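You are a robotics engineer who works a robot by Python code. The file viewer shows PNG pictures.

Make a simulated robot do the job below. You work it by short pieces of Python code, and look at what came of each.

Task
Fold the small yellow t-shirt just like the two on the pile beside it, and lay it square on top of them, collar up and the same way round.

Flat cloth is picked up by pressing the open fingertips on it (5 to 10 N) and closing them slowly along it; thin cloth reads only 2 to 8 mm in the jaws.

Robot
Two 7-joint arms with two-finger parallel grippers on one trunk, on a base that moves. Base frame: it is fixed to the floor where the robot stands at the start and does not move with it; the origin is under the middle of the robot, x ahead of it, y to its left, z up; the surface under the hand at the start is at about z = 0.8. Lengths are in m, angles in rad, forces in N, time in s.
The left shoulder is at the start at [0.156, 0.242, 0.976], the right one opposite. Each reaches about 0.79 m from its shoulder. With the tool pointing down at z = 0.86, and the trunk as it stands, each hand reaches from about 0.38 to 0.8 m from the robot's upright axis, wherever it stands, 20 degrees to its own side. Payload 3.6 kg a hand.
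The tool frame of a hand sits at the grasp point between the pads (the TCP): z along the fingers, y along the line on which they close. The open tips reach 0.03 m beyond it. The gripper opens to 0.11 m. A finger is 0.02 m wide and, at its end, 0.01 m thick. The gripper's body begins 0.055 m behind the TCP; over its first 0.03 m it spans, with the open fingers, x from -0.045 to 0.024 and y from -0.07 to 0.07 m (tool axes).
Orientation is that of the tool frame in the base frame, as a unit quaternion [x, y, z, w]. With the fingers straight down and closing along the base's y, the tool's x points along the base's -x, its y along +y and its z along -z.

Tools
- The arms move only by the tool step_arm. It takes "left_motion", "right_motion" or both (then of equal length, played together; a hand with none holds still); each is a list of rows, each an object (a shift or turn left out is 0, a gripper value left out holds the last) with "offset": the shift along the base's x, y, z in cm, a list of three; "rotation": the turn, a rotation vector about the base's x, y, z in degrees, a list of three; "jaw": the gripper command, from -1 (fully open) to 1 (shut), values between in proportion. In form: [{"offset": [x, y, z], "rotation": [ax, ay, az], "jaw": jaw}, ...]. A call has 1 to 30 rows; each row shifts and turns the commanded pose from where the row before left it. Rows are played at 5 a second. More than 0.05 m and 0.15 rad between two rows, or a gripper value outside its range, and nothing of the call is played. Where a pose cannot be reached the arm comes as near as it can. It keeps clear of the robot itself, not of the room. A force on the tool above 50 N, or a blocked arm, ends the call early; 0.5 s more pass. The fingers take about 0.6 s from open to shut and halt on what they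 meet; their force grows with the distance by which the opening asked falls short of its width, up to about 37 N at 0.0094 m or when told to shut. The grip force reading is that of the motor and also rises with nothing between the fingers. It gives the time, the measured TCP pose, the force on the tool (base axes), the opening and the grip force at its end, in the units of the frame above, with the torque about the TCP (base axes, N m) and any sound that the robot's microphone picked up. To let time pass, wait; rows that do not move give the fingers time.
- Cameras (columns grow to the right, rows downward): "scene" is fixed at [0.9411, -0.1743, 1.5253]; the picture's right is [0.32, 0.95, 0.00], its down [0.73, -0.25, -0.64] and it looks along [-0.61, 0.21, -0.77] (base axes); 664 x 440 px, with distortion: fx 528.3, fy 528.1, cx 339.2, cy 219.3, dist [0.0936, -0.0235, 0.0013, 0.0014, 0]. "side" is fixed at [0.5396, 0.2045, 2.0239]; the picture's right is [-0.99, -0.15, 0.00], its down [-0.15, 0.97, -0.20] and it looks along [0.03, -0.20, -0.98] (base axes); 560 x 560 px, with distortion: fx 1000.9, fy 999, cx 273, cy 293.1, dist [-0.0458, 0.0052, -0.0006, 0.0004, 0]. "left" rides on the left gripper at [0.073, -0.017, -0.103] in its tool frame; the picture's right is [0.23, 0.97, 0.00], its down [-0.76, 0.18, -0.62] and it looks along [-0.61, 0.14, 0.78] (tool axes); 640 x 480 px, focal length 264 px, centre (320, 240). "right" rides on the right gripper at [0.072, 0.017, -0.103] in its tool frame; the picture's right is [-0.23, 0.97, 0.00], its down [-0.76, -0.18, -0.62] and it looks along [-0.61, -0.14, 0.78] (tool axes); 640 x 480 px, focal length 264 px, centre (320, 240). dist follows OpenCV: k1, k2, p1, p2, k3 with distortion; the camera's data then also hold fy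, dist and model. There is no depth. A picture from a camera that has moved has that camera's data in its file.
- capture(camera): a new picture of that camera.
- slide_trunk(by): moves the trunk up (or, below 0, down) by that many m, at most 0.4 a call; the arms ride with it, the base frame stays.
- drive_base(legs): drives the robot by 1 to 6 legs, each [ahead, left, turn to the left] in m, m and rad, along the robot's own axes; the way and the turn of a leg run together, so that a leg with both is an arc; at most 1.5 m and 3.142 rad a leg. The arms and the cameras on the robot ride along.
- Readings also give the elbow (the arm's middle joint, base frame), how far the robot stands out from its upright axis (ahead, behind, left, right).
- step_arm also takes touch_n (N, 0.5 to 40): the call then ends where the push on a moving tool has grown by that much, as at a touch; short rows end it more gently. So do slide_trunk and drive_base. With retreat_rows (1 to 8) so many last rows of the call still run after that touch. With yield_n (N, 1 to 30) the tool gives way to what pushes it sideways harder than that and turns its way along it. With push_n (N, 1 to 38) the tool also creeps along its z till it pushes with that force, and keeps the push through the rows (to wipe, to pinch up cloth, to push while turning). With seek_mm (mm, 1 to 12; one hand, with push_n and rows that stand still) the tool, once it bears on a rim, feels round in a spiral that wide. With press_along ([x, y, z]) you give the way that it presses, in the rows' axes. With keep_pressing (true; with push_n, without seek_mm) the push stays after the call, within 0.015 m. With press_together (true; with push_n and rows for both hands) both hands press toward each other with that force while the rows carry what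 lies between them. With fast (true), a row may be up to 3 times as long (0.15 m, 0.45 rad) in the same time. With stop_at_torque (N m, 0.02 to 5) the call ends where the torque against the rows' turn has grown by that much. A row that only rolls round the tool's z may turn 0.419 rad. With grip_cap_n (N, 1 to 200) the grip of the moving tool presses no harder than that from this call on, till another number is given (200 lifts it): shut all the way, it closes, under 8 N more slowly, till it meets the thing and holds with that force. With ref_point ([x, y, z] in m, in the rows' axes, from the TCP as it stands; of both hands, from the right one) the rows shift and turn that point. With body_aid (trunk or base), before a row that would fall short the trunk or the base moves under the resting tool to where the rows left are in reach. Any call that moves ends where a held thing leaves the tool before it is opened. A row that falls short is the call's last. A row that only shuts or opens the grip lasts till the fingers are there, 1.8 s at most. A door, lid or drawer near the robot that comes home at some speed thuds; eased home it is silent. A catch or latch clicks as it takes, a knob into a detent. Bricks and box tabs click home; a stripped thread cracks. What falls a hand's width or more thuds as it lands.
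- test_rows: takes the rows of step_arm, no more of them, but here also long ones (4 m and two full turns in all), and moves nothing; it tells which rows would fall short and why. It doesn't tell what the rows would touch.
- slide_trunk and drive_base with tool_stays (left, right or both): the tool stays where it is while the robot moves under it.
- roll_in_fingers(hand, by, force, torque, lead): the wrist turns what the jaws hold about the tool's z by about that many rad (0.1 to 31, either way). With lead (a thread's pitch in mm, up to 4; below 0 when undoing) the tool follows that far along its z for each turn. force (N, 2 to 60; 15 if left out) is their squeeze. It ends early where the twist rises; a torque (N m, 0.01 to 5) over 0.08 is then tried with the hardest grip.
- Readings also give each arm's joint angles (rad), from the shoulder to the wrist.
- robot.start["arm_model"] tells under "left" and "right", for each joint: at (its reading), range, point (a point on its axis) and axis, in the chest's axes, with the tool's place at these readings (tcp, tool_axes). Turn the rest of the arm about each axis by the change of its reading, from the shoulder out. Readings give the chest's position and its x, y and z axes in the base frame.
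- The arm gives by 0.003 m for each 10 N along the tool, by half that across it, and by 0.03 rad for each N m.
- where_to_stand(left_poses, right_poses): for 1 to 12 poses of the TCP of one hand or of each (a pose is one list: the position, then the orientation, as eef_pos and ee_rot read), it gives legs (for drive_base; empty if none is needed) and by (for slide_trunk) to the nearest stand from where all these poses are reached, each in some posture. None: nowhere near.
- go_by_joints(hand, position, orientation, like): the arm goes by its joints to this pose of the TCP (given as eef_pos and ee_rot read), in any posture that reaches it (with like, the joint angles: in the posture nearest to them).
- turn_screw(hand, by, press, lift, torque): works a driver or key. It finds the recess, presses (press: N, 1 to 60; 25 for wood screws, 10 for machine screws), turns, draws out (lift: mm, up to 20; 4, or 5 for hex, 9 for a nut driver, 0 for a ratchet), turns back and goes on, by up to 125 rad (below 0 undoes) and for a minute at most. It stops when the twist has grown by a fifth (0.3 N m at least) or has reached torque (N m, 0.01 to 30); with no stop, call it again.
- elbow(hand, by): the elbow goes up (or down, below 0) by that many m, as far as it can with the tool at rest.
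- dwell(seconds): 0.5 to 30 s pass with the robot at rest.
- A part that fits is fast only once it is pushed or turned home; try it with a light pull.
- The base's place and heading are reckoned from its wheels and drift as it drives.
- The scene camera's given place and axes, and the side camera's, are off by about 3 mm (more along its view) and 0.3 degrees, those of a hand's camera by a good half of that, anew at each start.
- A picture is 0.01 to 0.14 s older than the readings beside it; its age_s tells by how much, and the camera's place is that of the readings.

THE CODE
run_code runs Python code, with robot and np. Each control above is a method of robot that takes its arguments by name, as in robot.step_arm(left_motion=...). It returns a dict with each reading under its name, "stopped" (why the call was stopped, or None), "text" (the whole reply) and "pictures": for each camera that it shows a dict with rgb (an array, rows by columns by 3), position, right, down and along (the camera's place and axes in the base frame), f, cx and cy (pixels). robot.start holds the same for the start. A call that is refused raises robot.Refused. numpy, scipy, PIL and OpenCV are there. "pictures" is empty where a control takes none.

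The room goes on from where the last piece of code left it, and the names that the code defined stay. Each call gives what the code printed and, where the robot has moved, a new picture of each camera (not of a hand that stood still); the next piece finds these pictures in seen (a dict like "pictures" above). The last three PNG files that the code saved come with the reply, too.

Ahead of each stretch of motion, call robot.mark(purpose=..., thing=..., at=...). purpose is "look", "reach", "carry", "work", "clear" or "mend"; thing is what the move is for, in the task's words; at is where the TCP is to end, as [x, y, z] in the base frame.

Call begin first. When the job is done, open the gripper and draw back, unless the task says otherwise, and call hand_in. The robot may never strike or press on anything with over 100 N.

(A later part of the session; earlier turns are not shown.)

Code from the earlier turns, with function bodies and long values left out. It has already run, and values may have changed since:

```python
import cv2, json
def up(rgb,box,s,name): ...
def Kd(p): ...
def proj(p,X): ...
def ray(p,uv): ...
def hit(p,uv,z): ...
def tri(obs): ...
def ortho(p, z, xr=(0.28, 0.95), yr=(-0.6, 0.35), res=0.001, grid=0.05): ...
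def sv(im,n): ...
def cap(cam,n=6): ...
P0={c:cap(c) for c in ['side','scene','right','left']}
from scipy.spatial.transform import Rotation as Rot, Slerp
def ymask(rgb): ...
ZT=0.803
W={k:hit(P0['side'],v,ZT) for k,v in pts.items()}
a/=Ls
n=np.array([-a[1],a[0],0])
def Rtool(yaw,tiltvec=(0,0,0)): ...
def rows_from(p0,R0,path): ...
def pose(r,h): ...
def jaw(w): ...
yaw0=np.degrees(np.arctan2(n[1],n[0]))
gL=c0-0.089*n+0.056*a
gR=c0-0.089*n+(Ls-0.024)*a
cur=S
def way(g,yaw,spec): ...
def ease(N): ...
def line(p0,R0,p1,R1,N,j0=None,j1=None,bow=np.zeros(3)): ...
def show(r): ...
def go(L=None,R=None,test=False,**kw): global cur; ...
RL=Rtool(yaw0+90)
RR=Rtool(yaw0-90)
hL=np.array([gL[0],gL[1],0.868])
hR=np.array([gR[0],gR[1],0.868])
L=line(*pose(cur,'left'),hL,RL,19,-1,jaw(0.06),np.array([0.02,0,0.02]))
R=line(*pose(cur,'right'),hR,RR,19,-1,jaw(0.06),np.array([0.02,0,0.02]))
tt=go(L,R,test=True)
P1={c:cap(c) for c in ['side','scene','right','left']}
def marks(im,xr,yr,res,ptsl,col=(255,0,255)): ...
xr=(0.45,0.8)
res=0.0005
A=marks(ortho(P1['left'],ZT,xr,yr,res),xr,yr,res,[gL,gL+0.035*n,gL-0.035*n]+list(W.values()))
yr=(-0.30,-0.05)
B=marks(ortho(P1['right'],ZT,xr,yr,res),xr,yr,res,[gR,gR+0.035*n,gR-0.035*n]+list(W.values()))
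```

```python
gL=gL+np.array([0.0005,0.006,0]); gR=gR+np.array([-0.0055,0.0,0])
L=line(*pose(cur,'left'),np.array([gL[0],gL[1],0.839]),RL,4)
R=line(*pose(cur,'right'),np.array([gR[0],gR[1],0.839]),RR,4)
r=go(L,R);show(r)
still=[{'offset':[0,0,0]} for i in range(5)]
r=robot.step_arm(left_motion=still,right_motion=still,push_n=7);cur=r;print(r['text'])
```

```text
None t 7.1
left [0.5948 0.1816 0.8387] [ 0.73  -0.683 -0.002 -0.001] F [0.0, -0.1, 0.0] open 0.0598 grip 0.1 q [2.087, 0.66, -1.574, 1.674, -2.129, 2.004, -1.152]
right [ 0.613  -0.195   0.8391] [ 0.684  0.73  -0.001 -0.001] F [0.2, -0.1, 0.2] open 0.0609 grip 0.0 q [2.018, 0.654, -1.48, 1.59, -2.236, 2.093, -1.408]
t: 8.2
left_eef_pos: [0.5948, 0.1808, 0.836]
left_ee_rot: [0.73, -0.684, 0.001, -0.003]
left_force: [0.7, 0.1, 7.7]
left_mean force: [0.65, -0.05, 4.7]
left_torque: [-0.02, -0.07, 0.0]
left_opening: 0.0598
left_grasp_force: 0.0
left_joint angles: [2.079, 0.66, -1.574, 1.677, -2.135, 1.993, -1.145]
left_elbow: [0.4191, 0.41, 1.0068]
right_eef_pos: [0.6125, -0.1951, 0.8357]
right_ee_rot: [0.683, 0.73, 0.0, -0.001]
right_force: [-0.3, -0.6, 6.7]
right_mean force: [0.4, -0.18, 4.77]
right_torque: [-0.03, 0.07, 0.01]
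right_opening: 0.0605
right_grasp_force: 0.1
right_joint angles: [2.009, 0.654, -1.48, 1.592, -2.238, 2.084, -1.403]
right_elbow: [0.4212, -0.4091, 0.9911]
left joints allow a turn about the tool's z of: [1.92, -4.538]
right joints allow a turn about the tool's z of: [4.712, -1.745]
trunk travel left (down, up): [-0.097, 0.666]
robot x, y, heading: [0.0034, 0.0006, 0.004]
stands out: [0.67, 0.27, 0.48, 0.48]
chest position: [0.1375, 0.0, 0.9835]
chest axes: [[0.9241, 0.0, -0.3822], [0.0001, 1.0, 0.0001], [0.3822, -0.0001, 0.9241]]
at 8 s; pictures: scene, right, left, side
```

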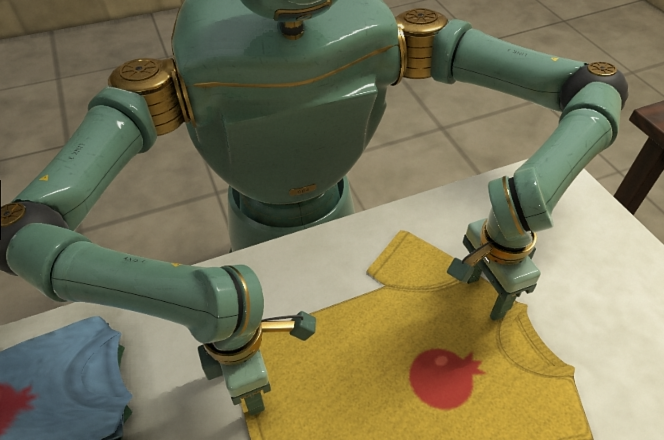

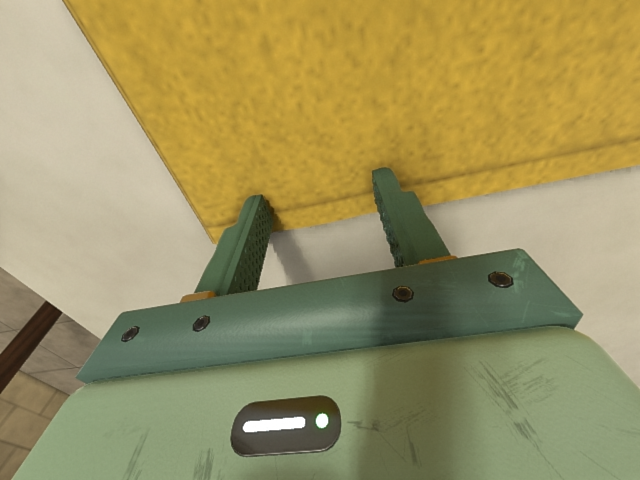

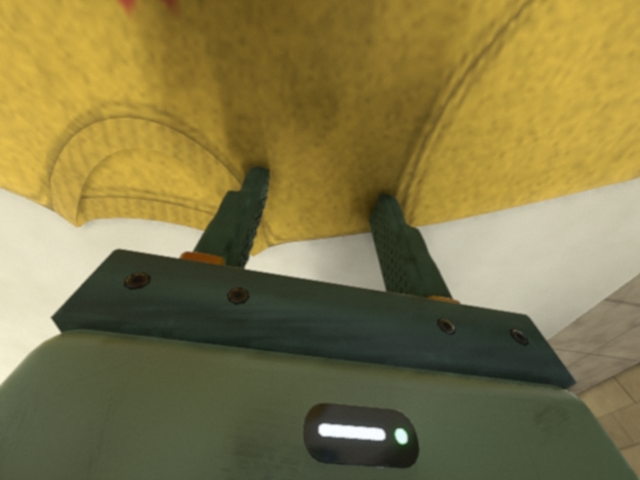

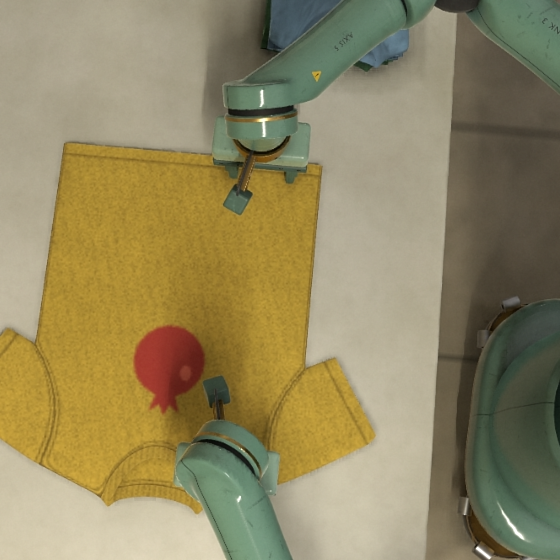

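```python
robot.mark(purpose='work',thing='small yellow t-shirt (pinch the near fold line)',at=[float(gL[0]),float(gL[1]),0.836])
js=list(np.linspace(jaw(0.06),1,11)[1:])+[1,1]
rows=[{'offset':[0,0,0],'jaw':float(j)} for j in js]
r=robot.step_arm(left_motion=rows,right_motion=rows,push_n=7);cur=r;show(r)
```

```text
None t 11.2
left [0.5945 0.1805 0.8361] [ 0.73  -0.684  0.    -0.003] F [-0.5, 0.0, 7.2] open 0.0049 grip 35.9 q [2.082, 0.658, -1.576, 1.677, -2.136, 1.993, -1.143]
right [ 0.6115 -0.1948  0.8356] [0.683 0.731 0.003 0.001] F [-0.4, 0.7, 7.4] open 0.0042 grip 36.7 q [2.007, 0.66, -1.478, 1.602, -2.239, 2.077, -1.396]
at 11 s; pictures: scene, right, left, side
```

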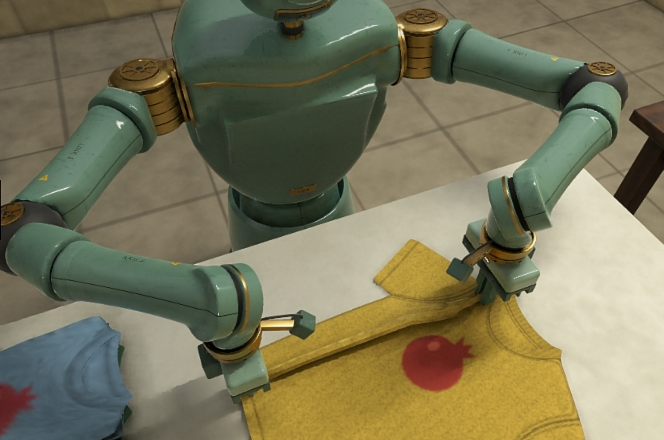

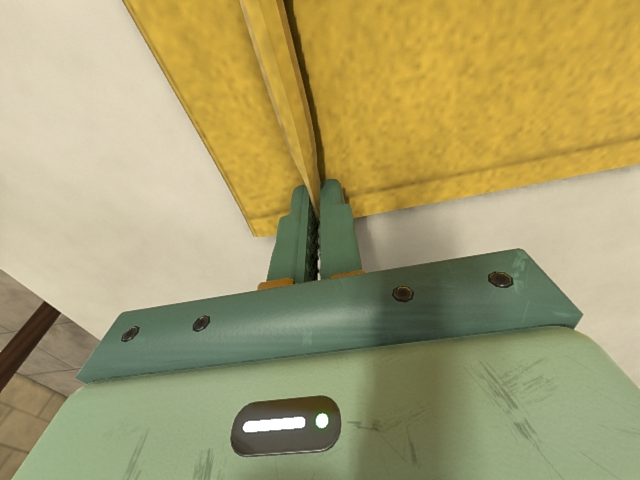

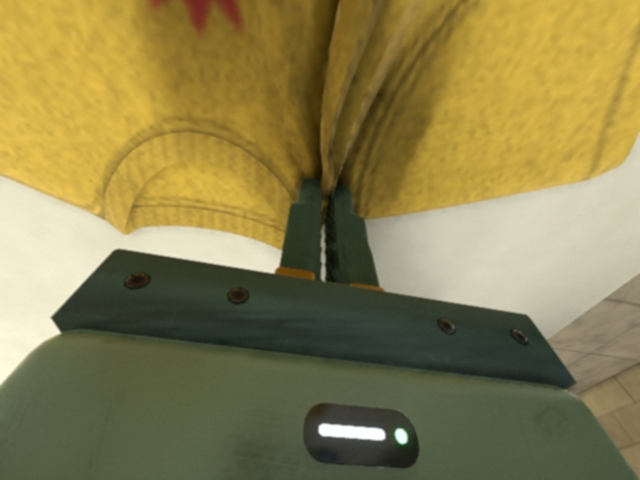

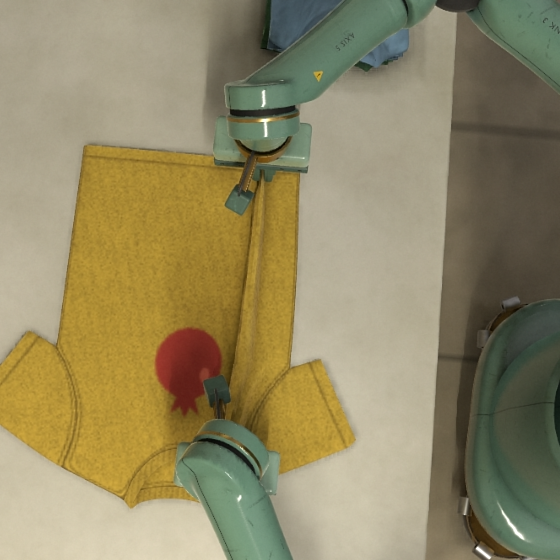

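```python
ZTAB=0.804
bL=np.array([0.5947,0.1808,ZTAB]); bR=np.array([0.6122,-0.195,ZTAB])
def tp(d,h,t,spread=0.002,sh=0.0):
    out=[]
    for b,yaw,sg in [(bL,yaw0+90,-1),(bR,yaw0-90,1)]:
        Q=Rtool(yaw,a*t)
        tip=b+d*n+np.array([0,0,h])+(sg*spread+sh)*a
        out.append((tip-0.03*Q.as_matrix()[:,2],Q,None))
    return out
N=18;L=[];R=[]
for s in ease(N):
    l,rr=tp(-0.055*s**2,0.003+0.355*s,18*s,0.002*min(1,s*4));L.append(l);R.append(rr)
tt=go(L,R,test=True);print(tt)
if 'every row' in tt:
    robot.mark(purpose='work',thing='small yellow t-shirt (fold both sides behind)',at=[float(x) for x in L[-1][0]])
    r=go(L,R);show(r)
```

```text
every row is in reach
None t 15.3
left [0.5309 0.1789 1.1871] [ 0.721 -0.676  0.103 -0.11 ] F [0.2, -1.5, -0.5] open 0.0049 grip 35.5 q [2.923, 0.497, -1.679, 1.319, -2.039, 2.485, -1.606]
right [ 0.549  -0.2013  1.1873] [0.676 0.72  0.111 0.105] F [0.1, 1.2, -0.4] open 0.0042 grip 36.6 q [2.852, 0.536, -1.606, 1.271, -2.154, 2.538, -1.831]
at 15 s; pictures: scene, right, left, side
```

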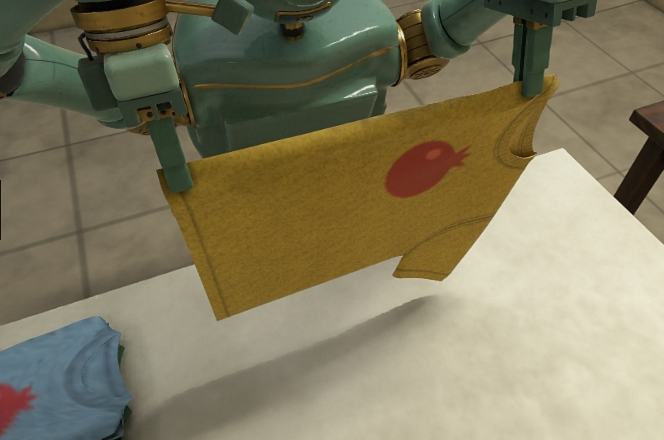

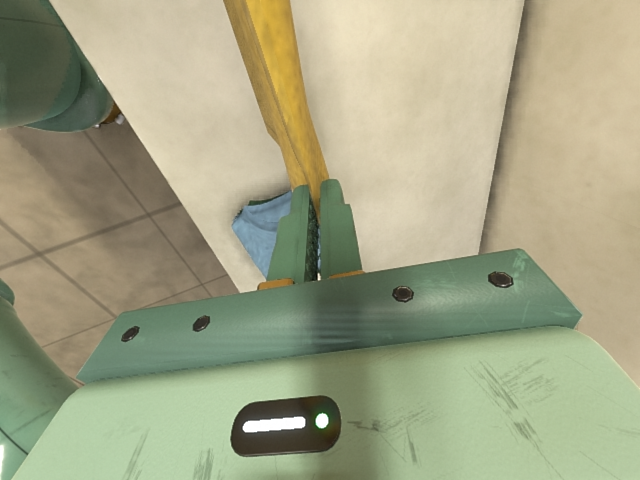

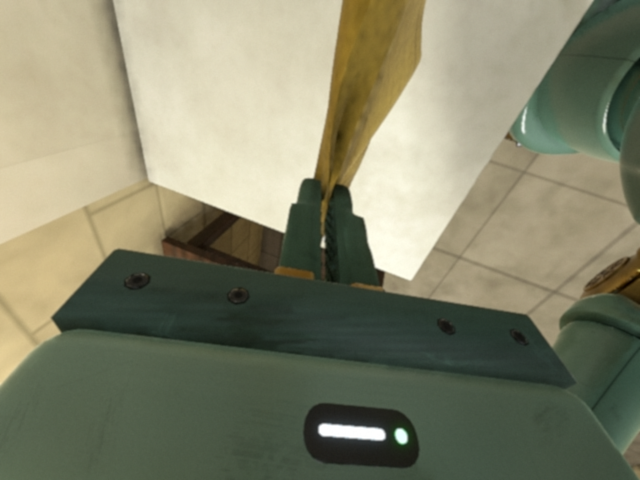

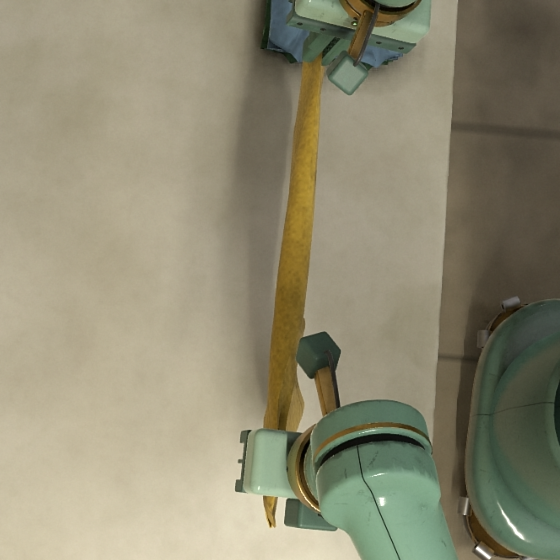

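```python
P2={c:cap(c) for c in ['side','scene','right','left']}
up(P2['scene']['rgb'],(140,50,580,340),3,'a.png')
def hitplane(p,uv,p0,nn):
    o,v=ray(p,uv);return o+v*((p0-o)@nn)/(v@nn)
p0=bL-0.055*n
for k,uv in {'hemF':(218,321),'pitF':(402,257),'sl2':(392,277),'sl1':(442,281),'shF':(492,218),'colF':(537,154),'tipR':(181,191),'tipL':(533,96),'topmid':(350,126)}.items():
    X=hitplane(P2['scene'],uv,p0,n);print(k,X.round(3),'h %.3f'%(X[2]-ZTAB))
```

```text
hemF [ 0.565 -0.213  0.909] h 0.105
pitF [0.548 0.055 0.908] h 0.104
sl2 [0.549 0.043 0.863] h 0.059
sl1 [0.542 0.139 0.797] h -0.007
shF [0.538 0.2   0.929] h 0.125
colF [0.536 0.238 1.041] h 0.237
tipR [ 0.565 -0.205  1.154] h 0.350
tipL [0.539 0.197 1.146] h 0.342
topmid [ 0.553 -0.03   1.177] h 0.373
at 16 s; pictures: a.png
```

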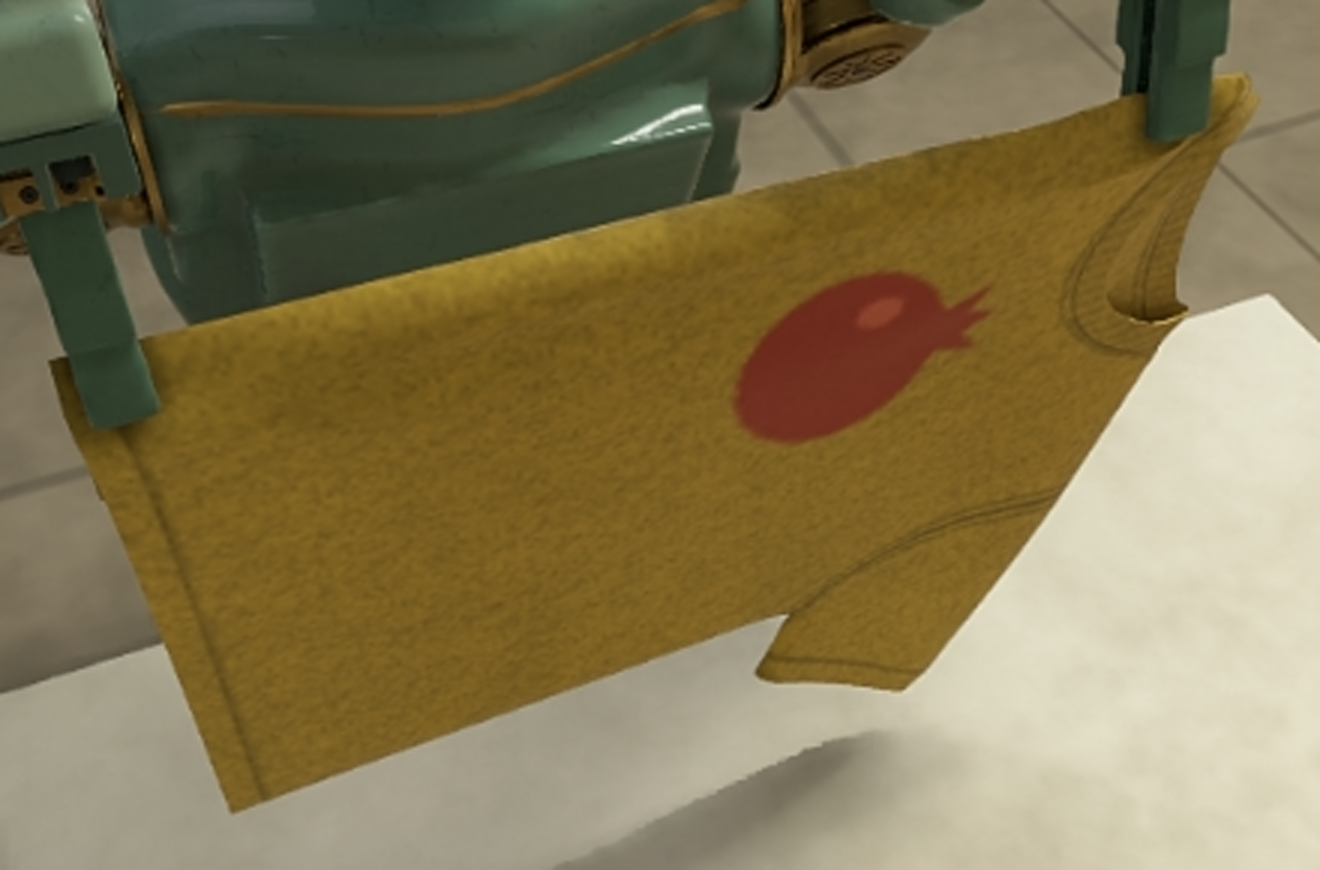

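```python
o,v=ray(P2['scene'],(442,281))
im=P2['side']['rgb'].copy()
big=cv2.resize(im[300:560,220:360],None,fx=4,fy=4,interpolation=cv2.INTER_CUBIC)
for z in [0.81,0.82,0.83,0.84,0.85]:
    X=o+v*(z-o[2])/v[2];uv=proj(P2['side'],X)[0];print(z,X.round(3),uv.round(1))
    cv2.circle(big,(int((uv[0]-220+.5)*4),int((uv[1]-300+.5)*4)),2,(255,0,255),-1)
sv(big,'a.png')
A=cv2.resize(P2['left']['rgb'][0:260,260:460],None,fx=3,fy=3,interpolation=cv2.INTER_CUBIC)
B=cv2.resize(P2['right']['rgb'][0:260,180:380],None,fx=3,fy=3,interpolation=cv2.INTER_CUBIC)
sv(np.hstack([A,B]),'b.png')
```

```text
0.81 [0.55  0.133 0.81 ] [273.8 440.5]
0.82 [0.555 0.129 0.82 ] [269.9 435.8]
0.83 [0.561 0.125 0.83 ] [265.8 430.9]
0.84 [0.566 0.12  0.84 ] [261.8 426. ]
0.85 [0.572 0.116 0.85 ] [257.6 421. ]
at 16 s; pictures: a.png, b.png
```

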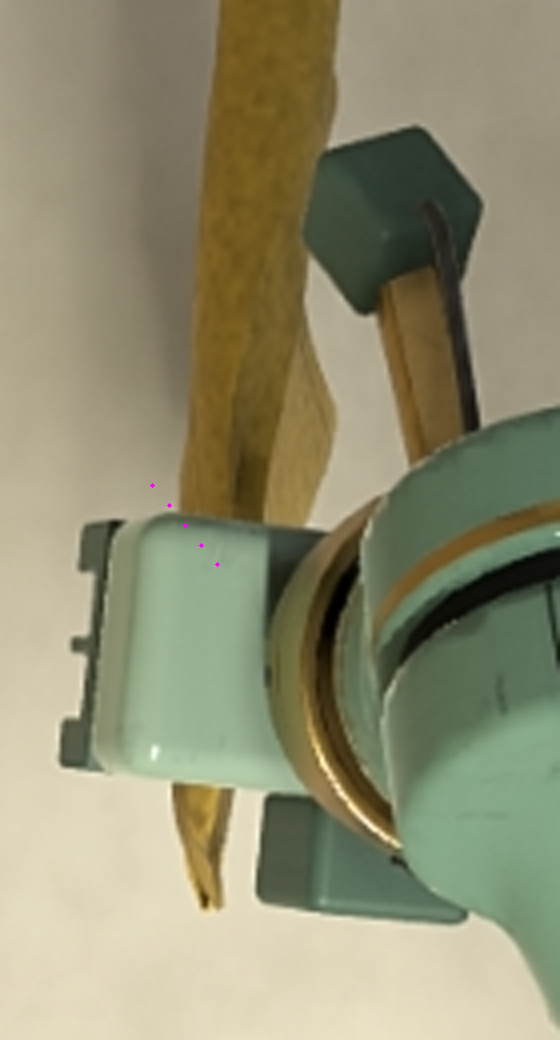

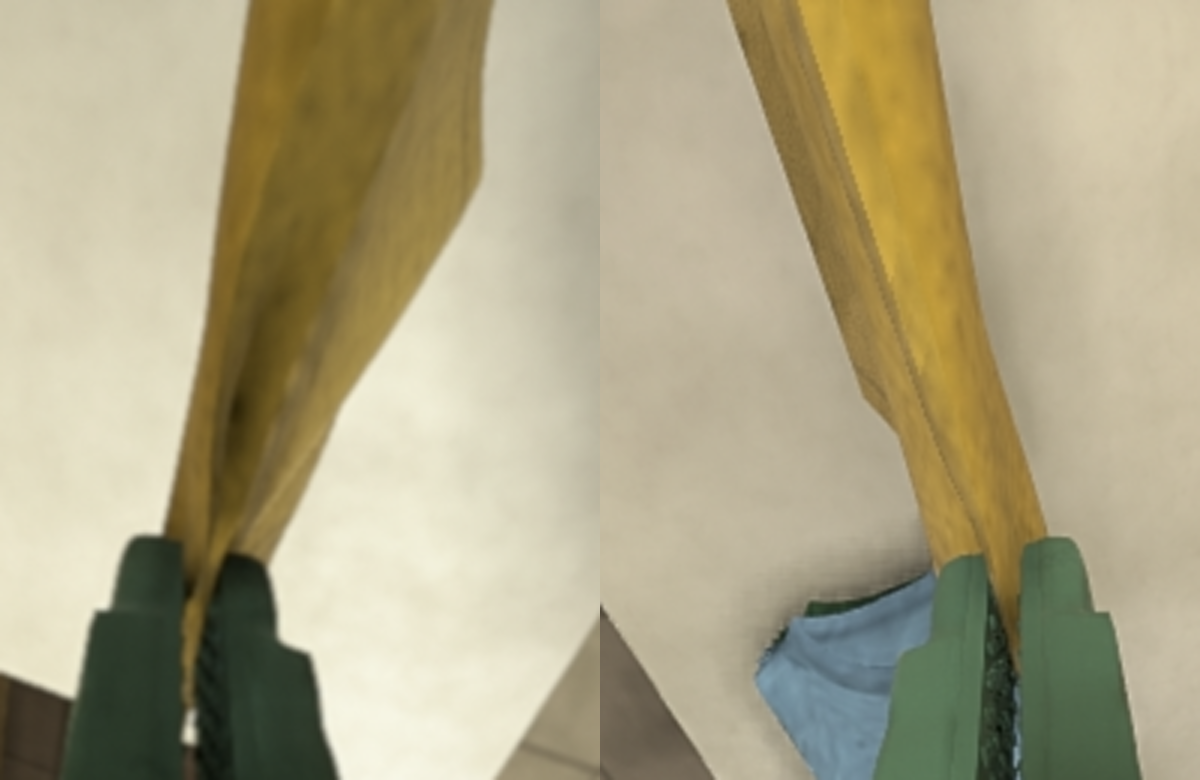

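```python
N=16;L=[];R=[]
for s in ease(N):
    h=0.358+(0.152-0.358)*s
    d=0.303-h+0.012*min(1,s/0.2)-0.007*max(0,(s-0.4)/0.6)
    l,rr=tp(d,h,18+2*s,0.0015);L.append(l);R.append(rr)
print(d,h)
tt=go(L,R,test=True);print(tt)
if 'every row' in tt:
    robot.mark(purpose='work',thing='small yellow t-shirt (lay the far side down under the body)',at=[float(x) for x in L[-1][0]])
    r=go(L,R);show(r)
```

```text
0.156 0.152
every row is in reach
None t 19.7
left [0.7406 0.1917 0.9844] [ 0.718 -0.673  0.119 -0.127] F [0.1, -1.1, -0.1] open 0.0049 grip 35.1 q [2.328, 0.384, -1.604, 1.007, -2.176, 1.904, -1.501]
right [ 0.7584 -0.187   0.984 ] [0.673 0.719 0.126 0.119] F [-0.1, 0.5, -0.2] open 0.0042 grip 37.3 q [2.265, 0.319, -1.484, 0.855, -2.262, 1.932, -1.726]
at 20 s; pictures: scene, right, left, side
```

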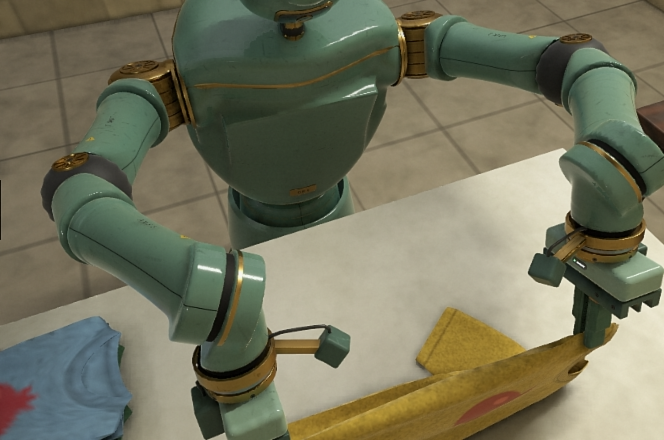

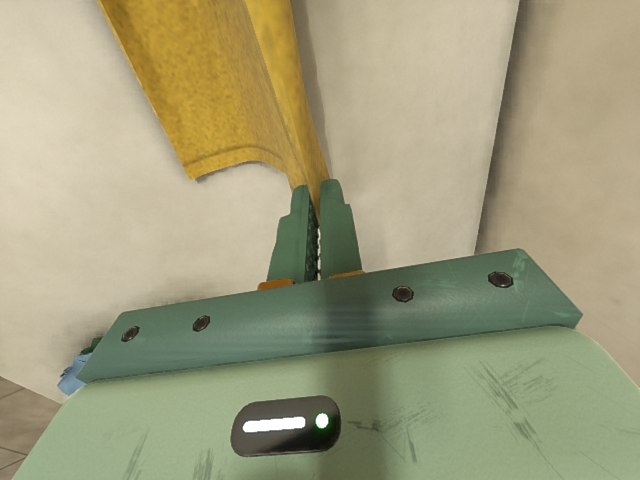

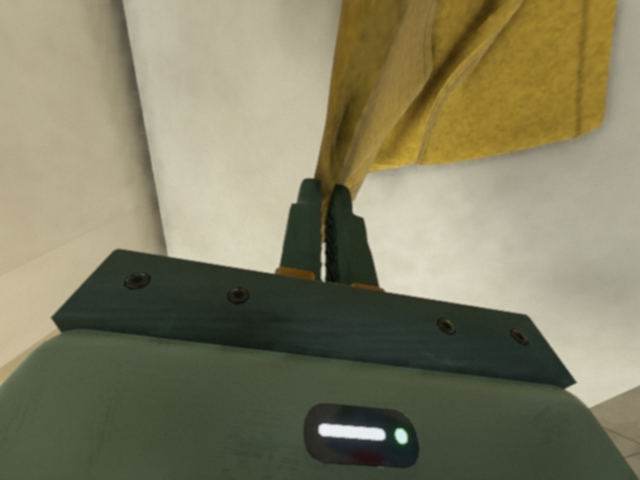

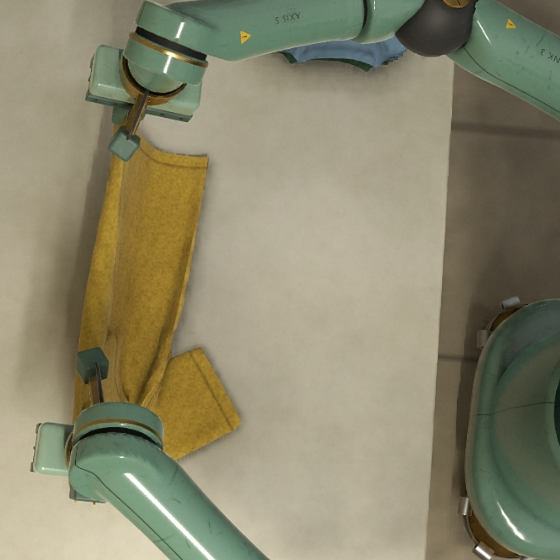

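```python
P3={c:cap(c) for c in ['side','scene','right','left']}
up(P3['side']['rgb'],(50,110,280,480),3,'a.png')
def dv(X): return 'd %.4f v %.4f'%((X-bL)@n,(X-bL)@a)
for k,uv in {'hemF':(208,156),'mid':(191,270),'pit':(171,358),'sl1':(241,424),'sl2':(200,347)}.items():
    X=hit(P3['side'],uv,0.806);print(k,X.round(3),dv(X))
print('R hem',dv(hit(P3['right'],(191,180),0.806)))
print('L sl1',dv(hit(P3['left'],(603,127),0.806)))
up(P3['left']['rgb'],(290,0,640,220),3,'b.png')
up(P3['scene']['rgb'],(280,290,640,440),3,'c.png')
```

```text
hemF [ 0.688 -0.212  0.806] d 0.0679 v 0.3977
mid [ 0.684 -0.06   0.806] d 0.0737 v 0.2464
pit [0.69  0.053 0.806] d 0.0865 v 0.1338
sl1 [0.592 0.119 0.806] d -0.0067 v 0.0610
sl2 [0.657 0.034 0.806] d 0.0525 v 0.1506
R hem d 0.0597 v 0.3920
L sl1 d -0.0145 v 0.0638
at 20 s; pictures: a.png, b.png, c.png
```

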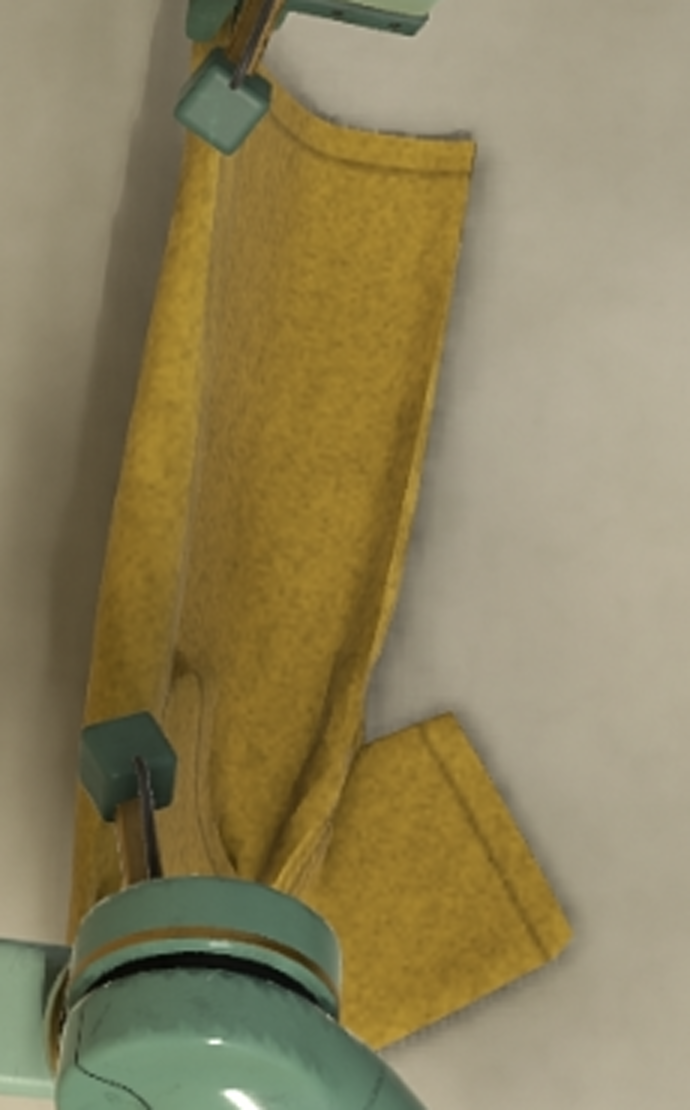

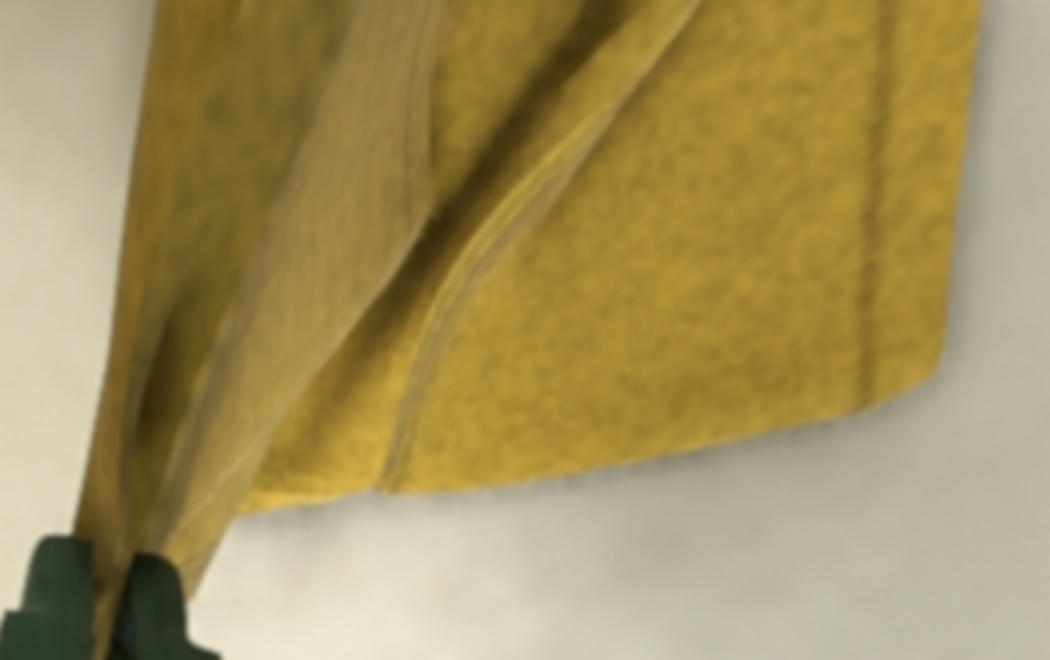

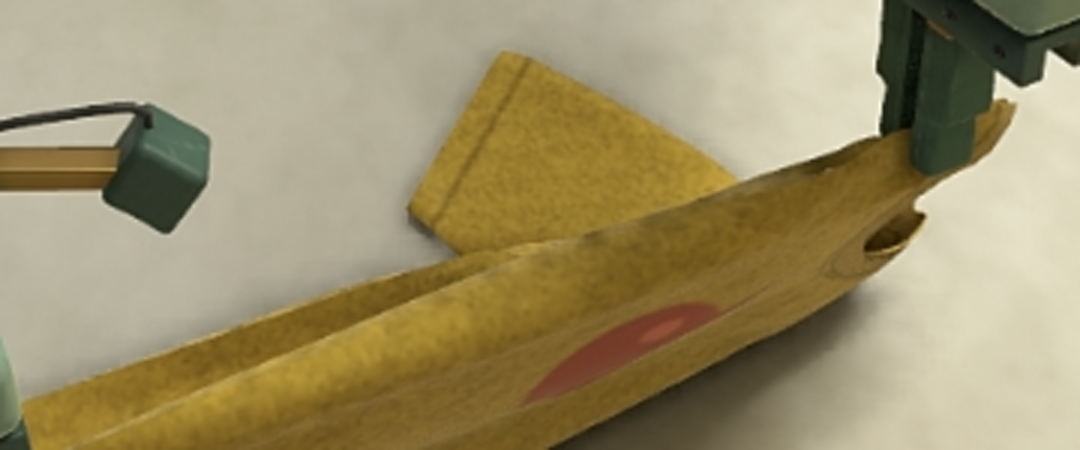

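```python
N=17;L=[];R=[]
for s in ease(N):
    d=0.156+(-0.016-0.156)*s
    h=0.152+(0.020-0.152)*s+0.022*4*s*(1-s)
    l,rr=tp(d,h,20+16*s,0.0015);L.append(l);R.append(rr)
tt=go(L,R,test=True);print(tt)
if 'every row' in tt:
    robot.mark(purpose='work',thing='small yellow t-shirt (lay the front over both folded sides)',at=[float(x) for x in L[-1][0]])
    r=go(L,R);show(r)
```

```text
every row is in reach
None t 24.2
left [0.5605 0.1803 0.8486] [ 0.696 -0.648  0.212 -0.226] F [0.2, -0.4, -0.2] open 0.0046 grip 35.8 q [2.103, 0.843, -1.621, 2.293, -2.677, 1.84, -0.609]
right [ 0.5785 -0.1984  0.8487] [0.653 0.693 0.222 0.211] F [0.1, -0.2, -0.3] open 0.0042 grip 37.8 q [1.922, 0.929, -1.419, 2.243, -2.663, 1.782, -0.876]
at 24 s; pictures: scene, right, left, side
```

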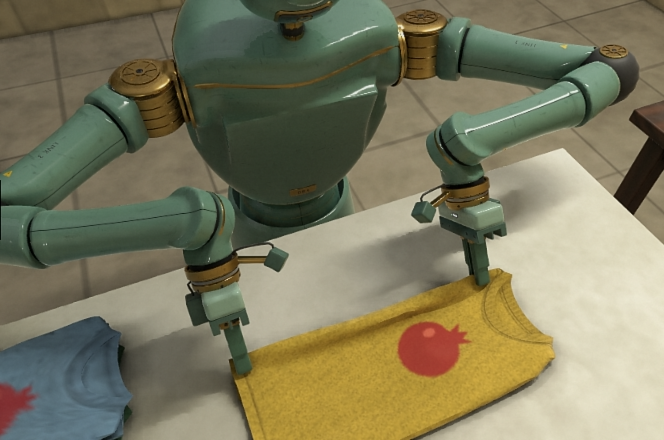

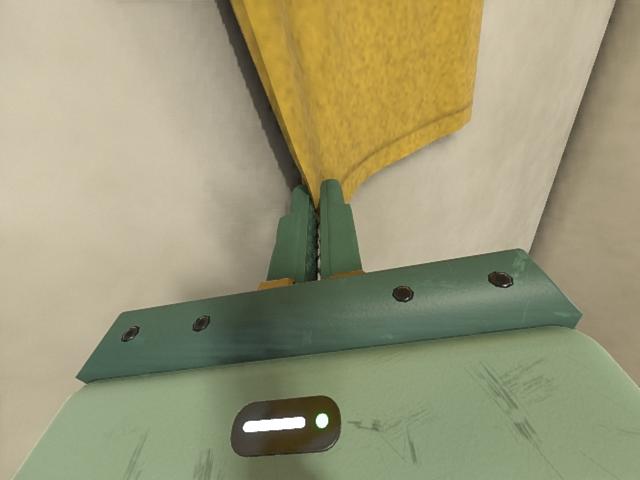

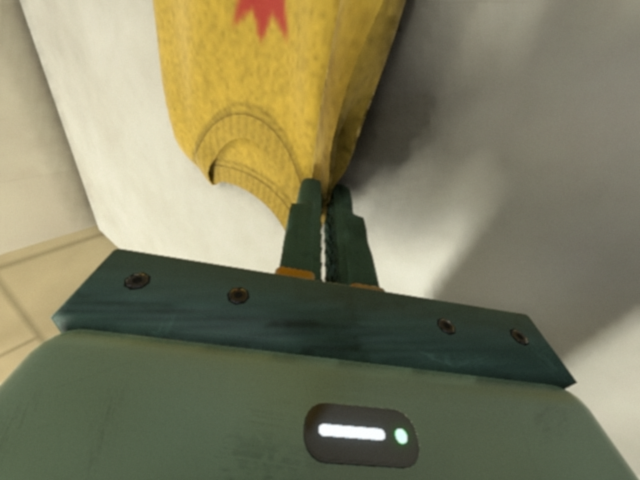

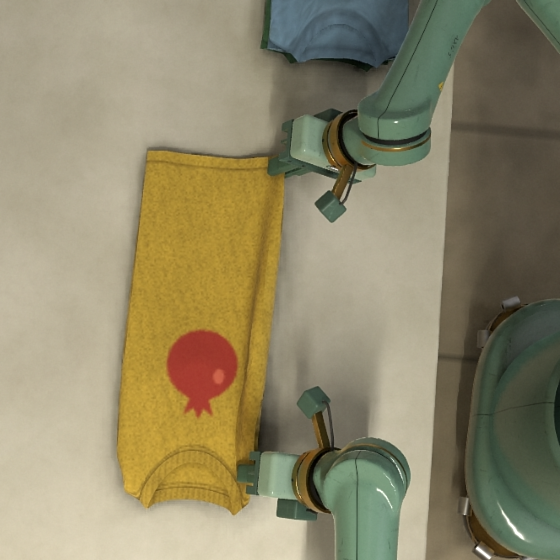

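```python
P4={c:cap(c) for c in ['side','scene','right','left']}
def strip(p,z,res=0.0006,dr=(-0.10,0.20),vr=(-0.10,0.45),b=None,grid=0.02):
    b=bL if b is None else b
    ds=np.arange(dr[1],dr[0],-res);vs=np.arange(vr[0],vr[1],res)
    D,V=np.meshgrid(ds,vs,indexing='ij')
    X=np.array([b[0],b[1],z])+D.reshape(-1,1)*n+V.reshape(-1,1)*a
    uv=proj(p,X).astype(np.float32)
    im=cv2.remap(np.ascontiguousarray(p['rgb']),uv[:,0].reshape(D.shape),uv[:,1].reshape(D.shape),cv2.INTER_CUBIC)
    m=ymask(im);ov=im.copy()
    for d in np.arange(np.ceil(dr[0]/grid)*grid,dr[1],grid):
        r_=int(round((dr[1]-d)/res));cv2.line(ov,(0,r_),(im.shape[1],r_),(255,255,255),1)
        for I in (im,ov):cv2.putText(I,'%.2f'%d,(2,r_-2),0,0.4,(0,0,255),1)
    for v in np.arange(np.ceil(vr[0]/0.05)*0.05,vr[1],0.05):
        c=int(round((v-vr[0])/res));cv2.line(ov,(c,0),(c,im.shape[0]),(255,255,255),1)
        for I in (im,ov):cv2.putText(I,'%.2f'%v,(c+2,12),0,0.4,(0,0,255),1)
    return cv2.addWeighted(im,0.8,ov,0.2,0),m,ds,vs
im,m,ds,vs=strip(P4['side'],0.815);sv(im,'a.png')
for v in [-0.02,0.03,0.08,0.13,0.17,0.22,0.28,0.34,0.39]:
    col=m[:,np.argmin(abs(vs-v))];i=np.where(col)[0]
    if len(i):print(v,'far %.4f near %.4f w %.4f'%(ds[i[0]],ds[i[-1]],ds[i[0]]-ds[i[-1]]))
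up(P4['scene']['rgb'],(210,250,580,440),3,'b.png')
```

```text
-0.02 far 0.1256 near -0.0970 w 0.2226
0.03 far 0.1394 near -0.0976 w 0.2370
0.08 far 0.1424 near -0.0946 w 0.2370
0.13 far 0.1436 near -0.0298 w 0.1734
0.17 far 0.1448 near -0.0310 w 0.1758
0.22 far 0.1448 near -0.0316 w 0.1764
0.28 far 0.1448 near -0.0334 w 0.1782
0.34 far 0.1448 near -0.0328 w 0.1776
0.39 far 0.1448 near -0.0100 w 0.1548
at 25 s; pictures: a.png, b.png
```

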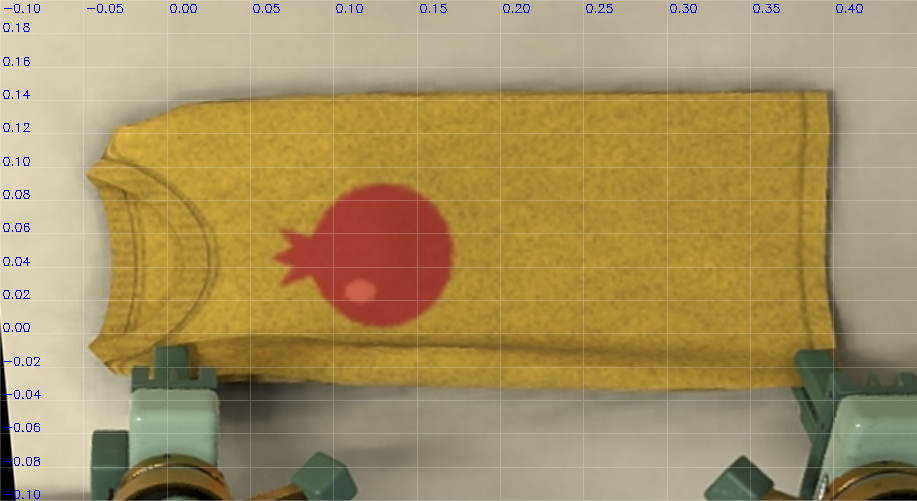

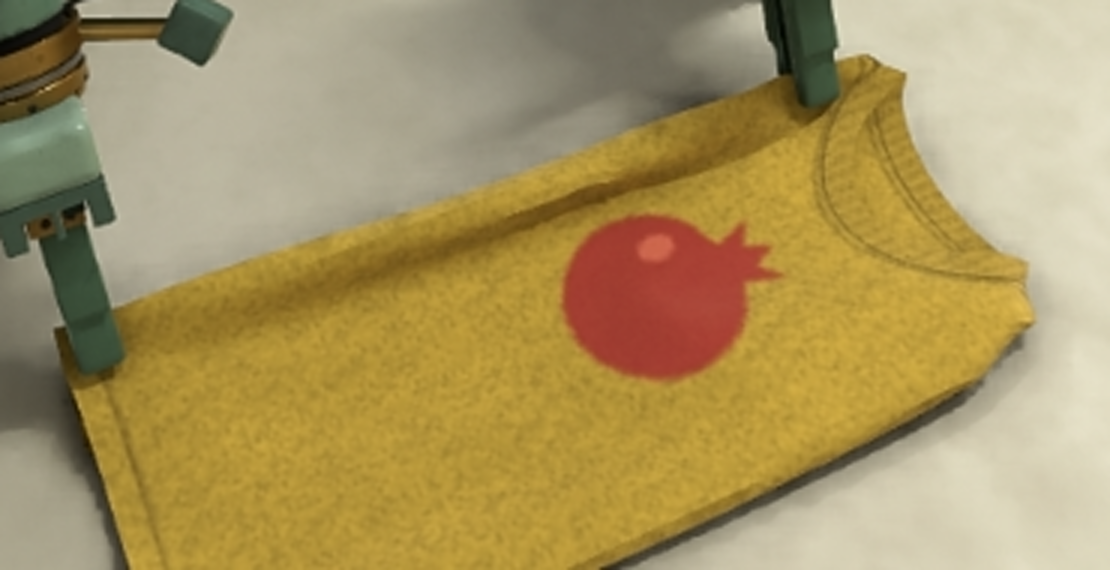

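```python
print('brown leg foot',hit(P1['right'],(66,292),0.0))
print('table legs',hit(P0['right'],(170,124),0.0),hit(P0['right'],(484,12),0.0))
def tq(tip,yaw,lean_n=0,lean_a=0):
    # lean_n>0: fingers point toward +n (wrist toward robot); lean_a>0: fingers point toward the collar (+y)
    Q=Rot.from_rotvec(np.radians(n*lean_a))*Rtool(yaw,a*lean_n)
    return (np.array(tip)-0.03*Q.as_matrix()[:,2],Q,None)
print(tq([0,0,0],0,0,30)[1].as_matrix()[:,2])
def pt(d,v,h): return bL+d*n+v*a+np.array([0,0,h])
def plan(nearh,dn,df,ln,lf):
    out={}
    for h_ in ['left','right']:
        k=0 if h_=='left' else 1
        w=[tp(-0.05,0.08,30)[k]]
        if h_==nearh:
            y=yaw0; d=dn; l=ln
        else:
            y=yaw0+(179.9 if h_=='left' else -179.9); d=df; l=lf
        y0=yaw0+(90 if h_=='left' else -90)
        w.append(tq(pt(d,0.185+(-0.1 if h_=='left' else 0.1),0.09),(y+y0)/2,l))
        w.append(tq(pt(d,0.185,0.06),y,l))
        w.append(tq(pt(d,0.185,0.003),y,l))
        w.append(tq(pt(d-0.04,0.185,0.14),y,l))
        w.append(tq(pt(d-0.10,0.185,0.28),y,l))
        out[h_]=w
    return go(out['left'],out['right'],test=True)
for nearh in ['left','right']:
    for ln,lf in [(0,0),(10,0),(20,0)]:
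        print(nearh,ln,lf,plan(nearh,-0.02,0.125,ln,lf),'\n')
```

```text
brown leg foot [-0.96020631 -1.02188925  0.        ]
table legs [ 0.47085535 -0.85064745  0.        ] [0.38468617 0.42433395 0.        ]
[-0.03261852  0.4989349  -0.8660254 ]
left 0 0 left hand would fall short: row 6 (row 6: the arm would meet the other arm; short by 0.151 m and 0.0 rad; another posture of the arm reaches the last pose; with body_aid the robot looks for a place from which the rows are in reach)
right hand would fall short: row 2, 3, 4, 5, 6 (row 2: the arm is stretched; short by 0.008 m and 0.035 rad; no clear posture reaches the last pose from here; it does with the base 0.1 m ahead and 0.0 to the left; it does with the tool turned by [0.401, -0.349, 0.0] rad about the base axes; with body_aid the robot looks for a place from which the rows are in reach) 

left 10 0 left hand would fall short: row 6 (row 6: the arm would meet the other arm; short by 0.142 m and 0.0 rad; another posture of the arm reaches the last pose; with body_aid the robot looks for a place from which the rows are in reach)
right hand would fall short: row 2, 3, 4, 5, 6 (row 2: the arm is stretched; short by 0.008 m and 0.035 rad; no clear posture reaches the last pose from here; it does with the base 0.1 m ahead and 0.0 to the left; it does with the tool turned by [0.401, -0.349, 0.0] rad about the base axes; with body_aid the robot looks for a place from which the rows are in reach) 

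left 20 0 right hand would fall short: row 2, 3, 4, 5, 6 (row 2: the arm is stretched; short by 0.008 m and 0.035 rad; no clear posture reaches the last pose from here; it does with the base 0.1 m ahead and 0.0 to the left; it does with the tool turned by [0.401, -0.349, 0.0] rad about the base axes; with body_aid the robot looks for a place from which the rows are in reach) 

right 0 0 left hand would fall short: row 3, 4, 5, 6 (row 3: the arm is stretched; short by 0.086 m and 0.646 rad; no clear posture reaches the last pose from here; it does with the base 0.1 m ahead and 0.0 to the left; it does with the tool turned by [0.035, -0.524, 0.0] rad about the base axes; with body_aid the robot looks for a place from which the rows are in reach) 

right 10 0 left hand would fall short: row 3, 4, 5, 6 (row 3: the arm is stretched; short by 0.086 m and 0.646 rad; no clear posture reaches the last pose from here; it does with the base 0.1 m ahead and 0.0 to the left; it does with the tool turned by [0.035, -0.524, 0.0] rad about the base axes; with body_aid the robot looks for a place from which the rows are in reach) 

right 20 0 left hand would fall short: row 3, 4, 5, 6 (row 3: the arm is stretched; short by 0.086 m and 0.646 rad; no clear posture reaches the last pose from here; it does with the base 0.1 m ahead and 0.0 to the left; it does with the tool turned by [0.035, -0.524, 0.0] rad about the base axes; with body_aid the robot looks for a place from which the rows are in reach)
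at 25 s; pictures: scene, side
```

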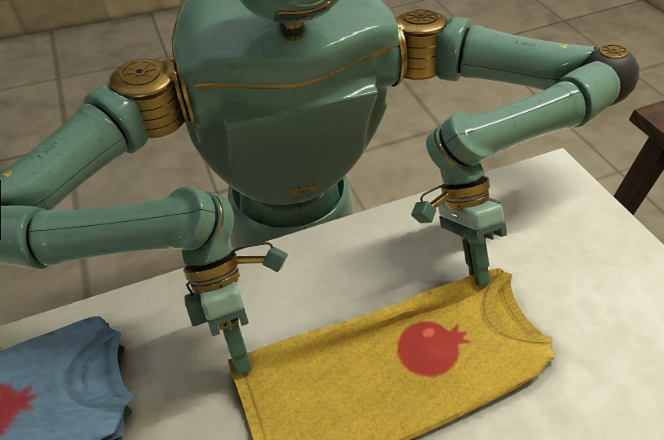

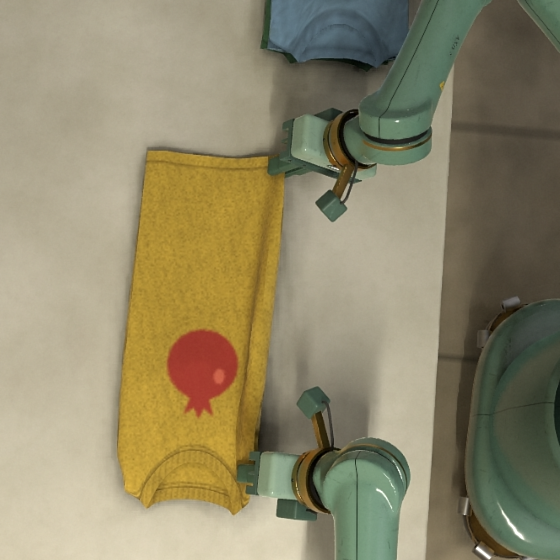

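```python
for k,uv in {'emblem':(302,189),'bottom':(307,203),'mid':(292,115),'line':(290,85),'waist':(305,225)}.items():
    print(k,hitplane(P0['scene'],uv,np.zeros(3),np.array([0,1.,0])).round(3))
print('table edge',hit(P0['side'],(437,375),0.803),hit(P0['side'],(456,20),0.803))
def plan(nearh,dn,df,ln,lf,sx,sy,fin=0.0):
    out={};sh=np.array([-sx,-sy,0])
    for h_ in ['left','right']:
        k=0 if h_=='left' else 1
        w=[tp(-0.05,0.08,30)[k]]
        if h_==nearh:
            y=yaw0; d=dn; l=ln
        else:
            y=yaw0+(179.9 if h_=='left' else -179.9); d=df; l=lf
        y0=yaw0+(90 if h_=='left' else -90)
        w.append(tq(sh+pt(d,0.185+(-0.12 if h_=='left' else 0.12),0.09),(y+y0)/2,l))
        w.append(tq(sh+pt(d,0.185,0.06),y,l))
        w.append(tq(sh+pt(d,0.185,0.003),y,l))
        w.append(tq(sh+pt(d-0.015,0.185,0.14),y,l))
        w.append(tq(sh+pt(d-0.04,0.185,0.28),y,l))
        w.append(tq(sh+pt(d-0.04,0.185+fin-0.2,0.25),y,l,10))
        w.append(tq(sh+pt(d-0.04,0.185+fin,0.05),y,l,30))
        out[h_]=w
    s=go(out['left'],out['right'],test=True)
    return s.replace('with body_aid the robot looks for a place from which the rows are in reach','')
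for nearh in ['left','right']:
    for ln,lf in [(5,0),(15,0)]:
      for sx,sy in [(0.08,0),(0.08,0.06 if nearh=='left' else -0.06)]:
        print(nearh,ln,lf,sx,sy,plan(nearh,-0.02,0.125,ln,lf,sx,sy),'\n')
```

```text
emblem [0.187 0.    0.706]
bottom [0.223 0.    0.699]
mid [0.152 0.    0.877]
line [0.158 0.    0.948]
waist [0.188 0.    0.587]
table edge [0.36405854 0.02339456 0.803     ] [ 0.39539796 -0.45131869  0.803     ]
left 5 0 0.08 0 left hand would fall short: row 6 (row 6: the arm would meet the other arm; short by 0.022 m and 0.0 rad; another posture of the arm reaches the last pose; )
right hand would fall short: row 6, 7, 8 (row 6: the arm would meet the other arm; short by 0.029 m and 0.0 rad; another posture of the arm reaches the last pose; ) 

left 5 0 0.08 0.06 right hand would fall short: row 7 (row 7: the arm would meet the other arm; short by 0.125 m and 0.105 rad; another posture of the arm reaches the last pose; ) 

left 15 0 0.08 0 left hand would fall short: row 6 (row 6: the arm would meet the other arm; short by 0.013 m and 0.0 rad; another posture of the arm reaches the last pose; )
right hand would fall short: row 6, 7, 8 (row 6: the arm is stretched; short by 0.018 m and 0.0 rad; another posture of the arm reaches the last pose; ) 

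left 15 0 0.08 0.06 right hand would fall short: row 7 (row 7: the arm is stretched; short by 0.115 m and 0.105 rad; another posture of the arm reaches the last pose; ) 

right 5 0 0.08 0 left hand would fall short: row 6 (row 6: the arm is stretched; short by 0.019 m and 0.0 rad; another posture of the arm reaches the last pose; ) 

right 5 0 0.08 -0.06 right hand would fall short: row 7 (row 7: joint 2 at its end (1 is at the shoulder); short by 0.059 m and 0.052 rad; another posture of the arm reaches the last pose; ) 

right 15 0 0.08 0 left hand would fall short: row 6 (row 6: joint 6 at its end (1 is at the shoulder); short by 0.016 m and 0.0 rad; another posture of the arm reaches the last pose; ) 

right 15 0 0.08 -0.06 right hand would fall short: row 7 (row 7: joint 2 at its end (1 is at the shoulder); short by 0.038 m and 0.035 rad; another posture of the arm reaches the last pose; )
at 25 s; pictures: scene, side
```

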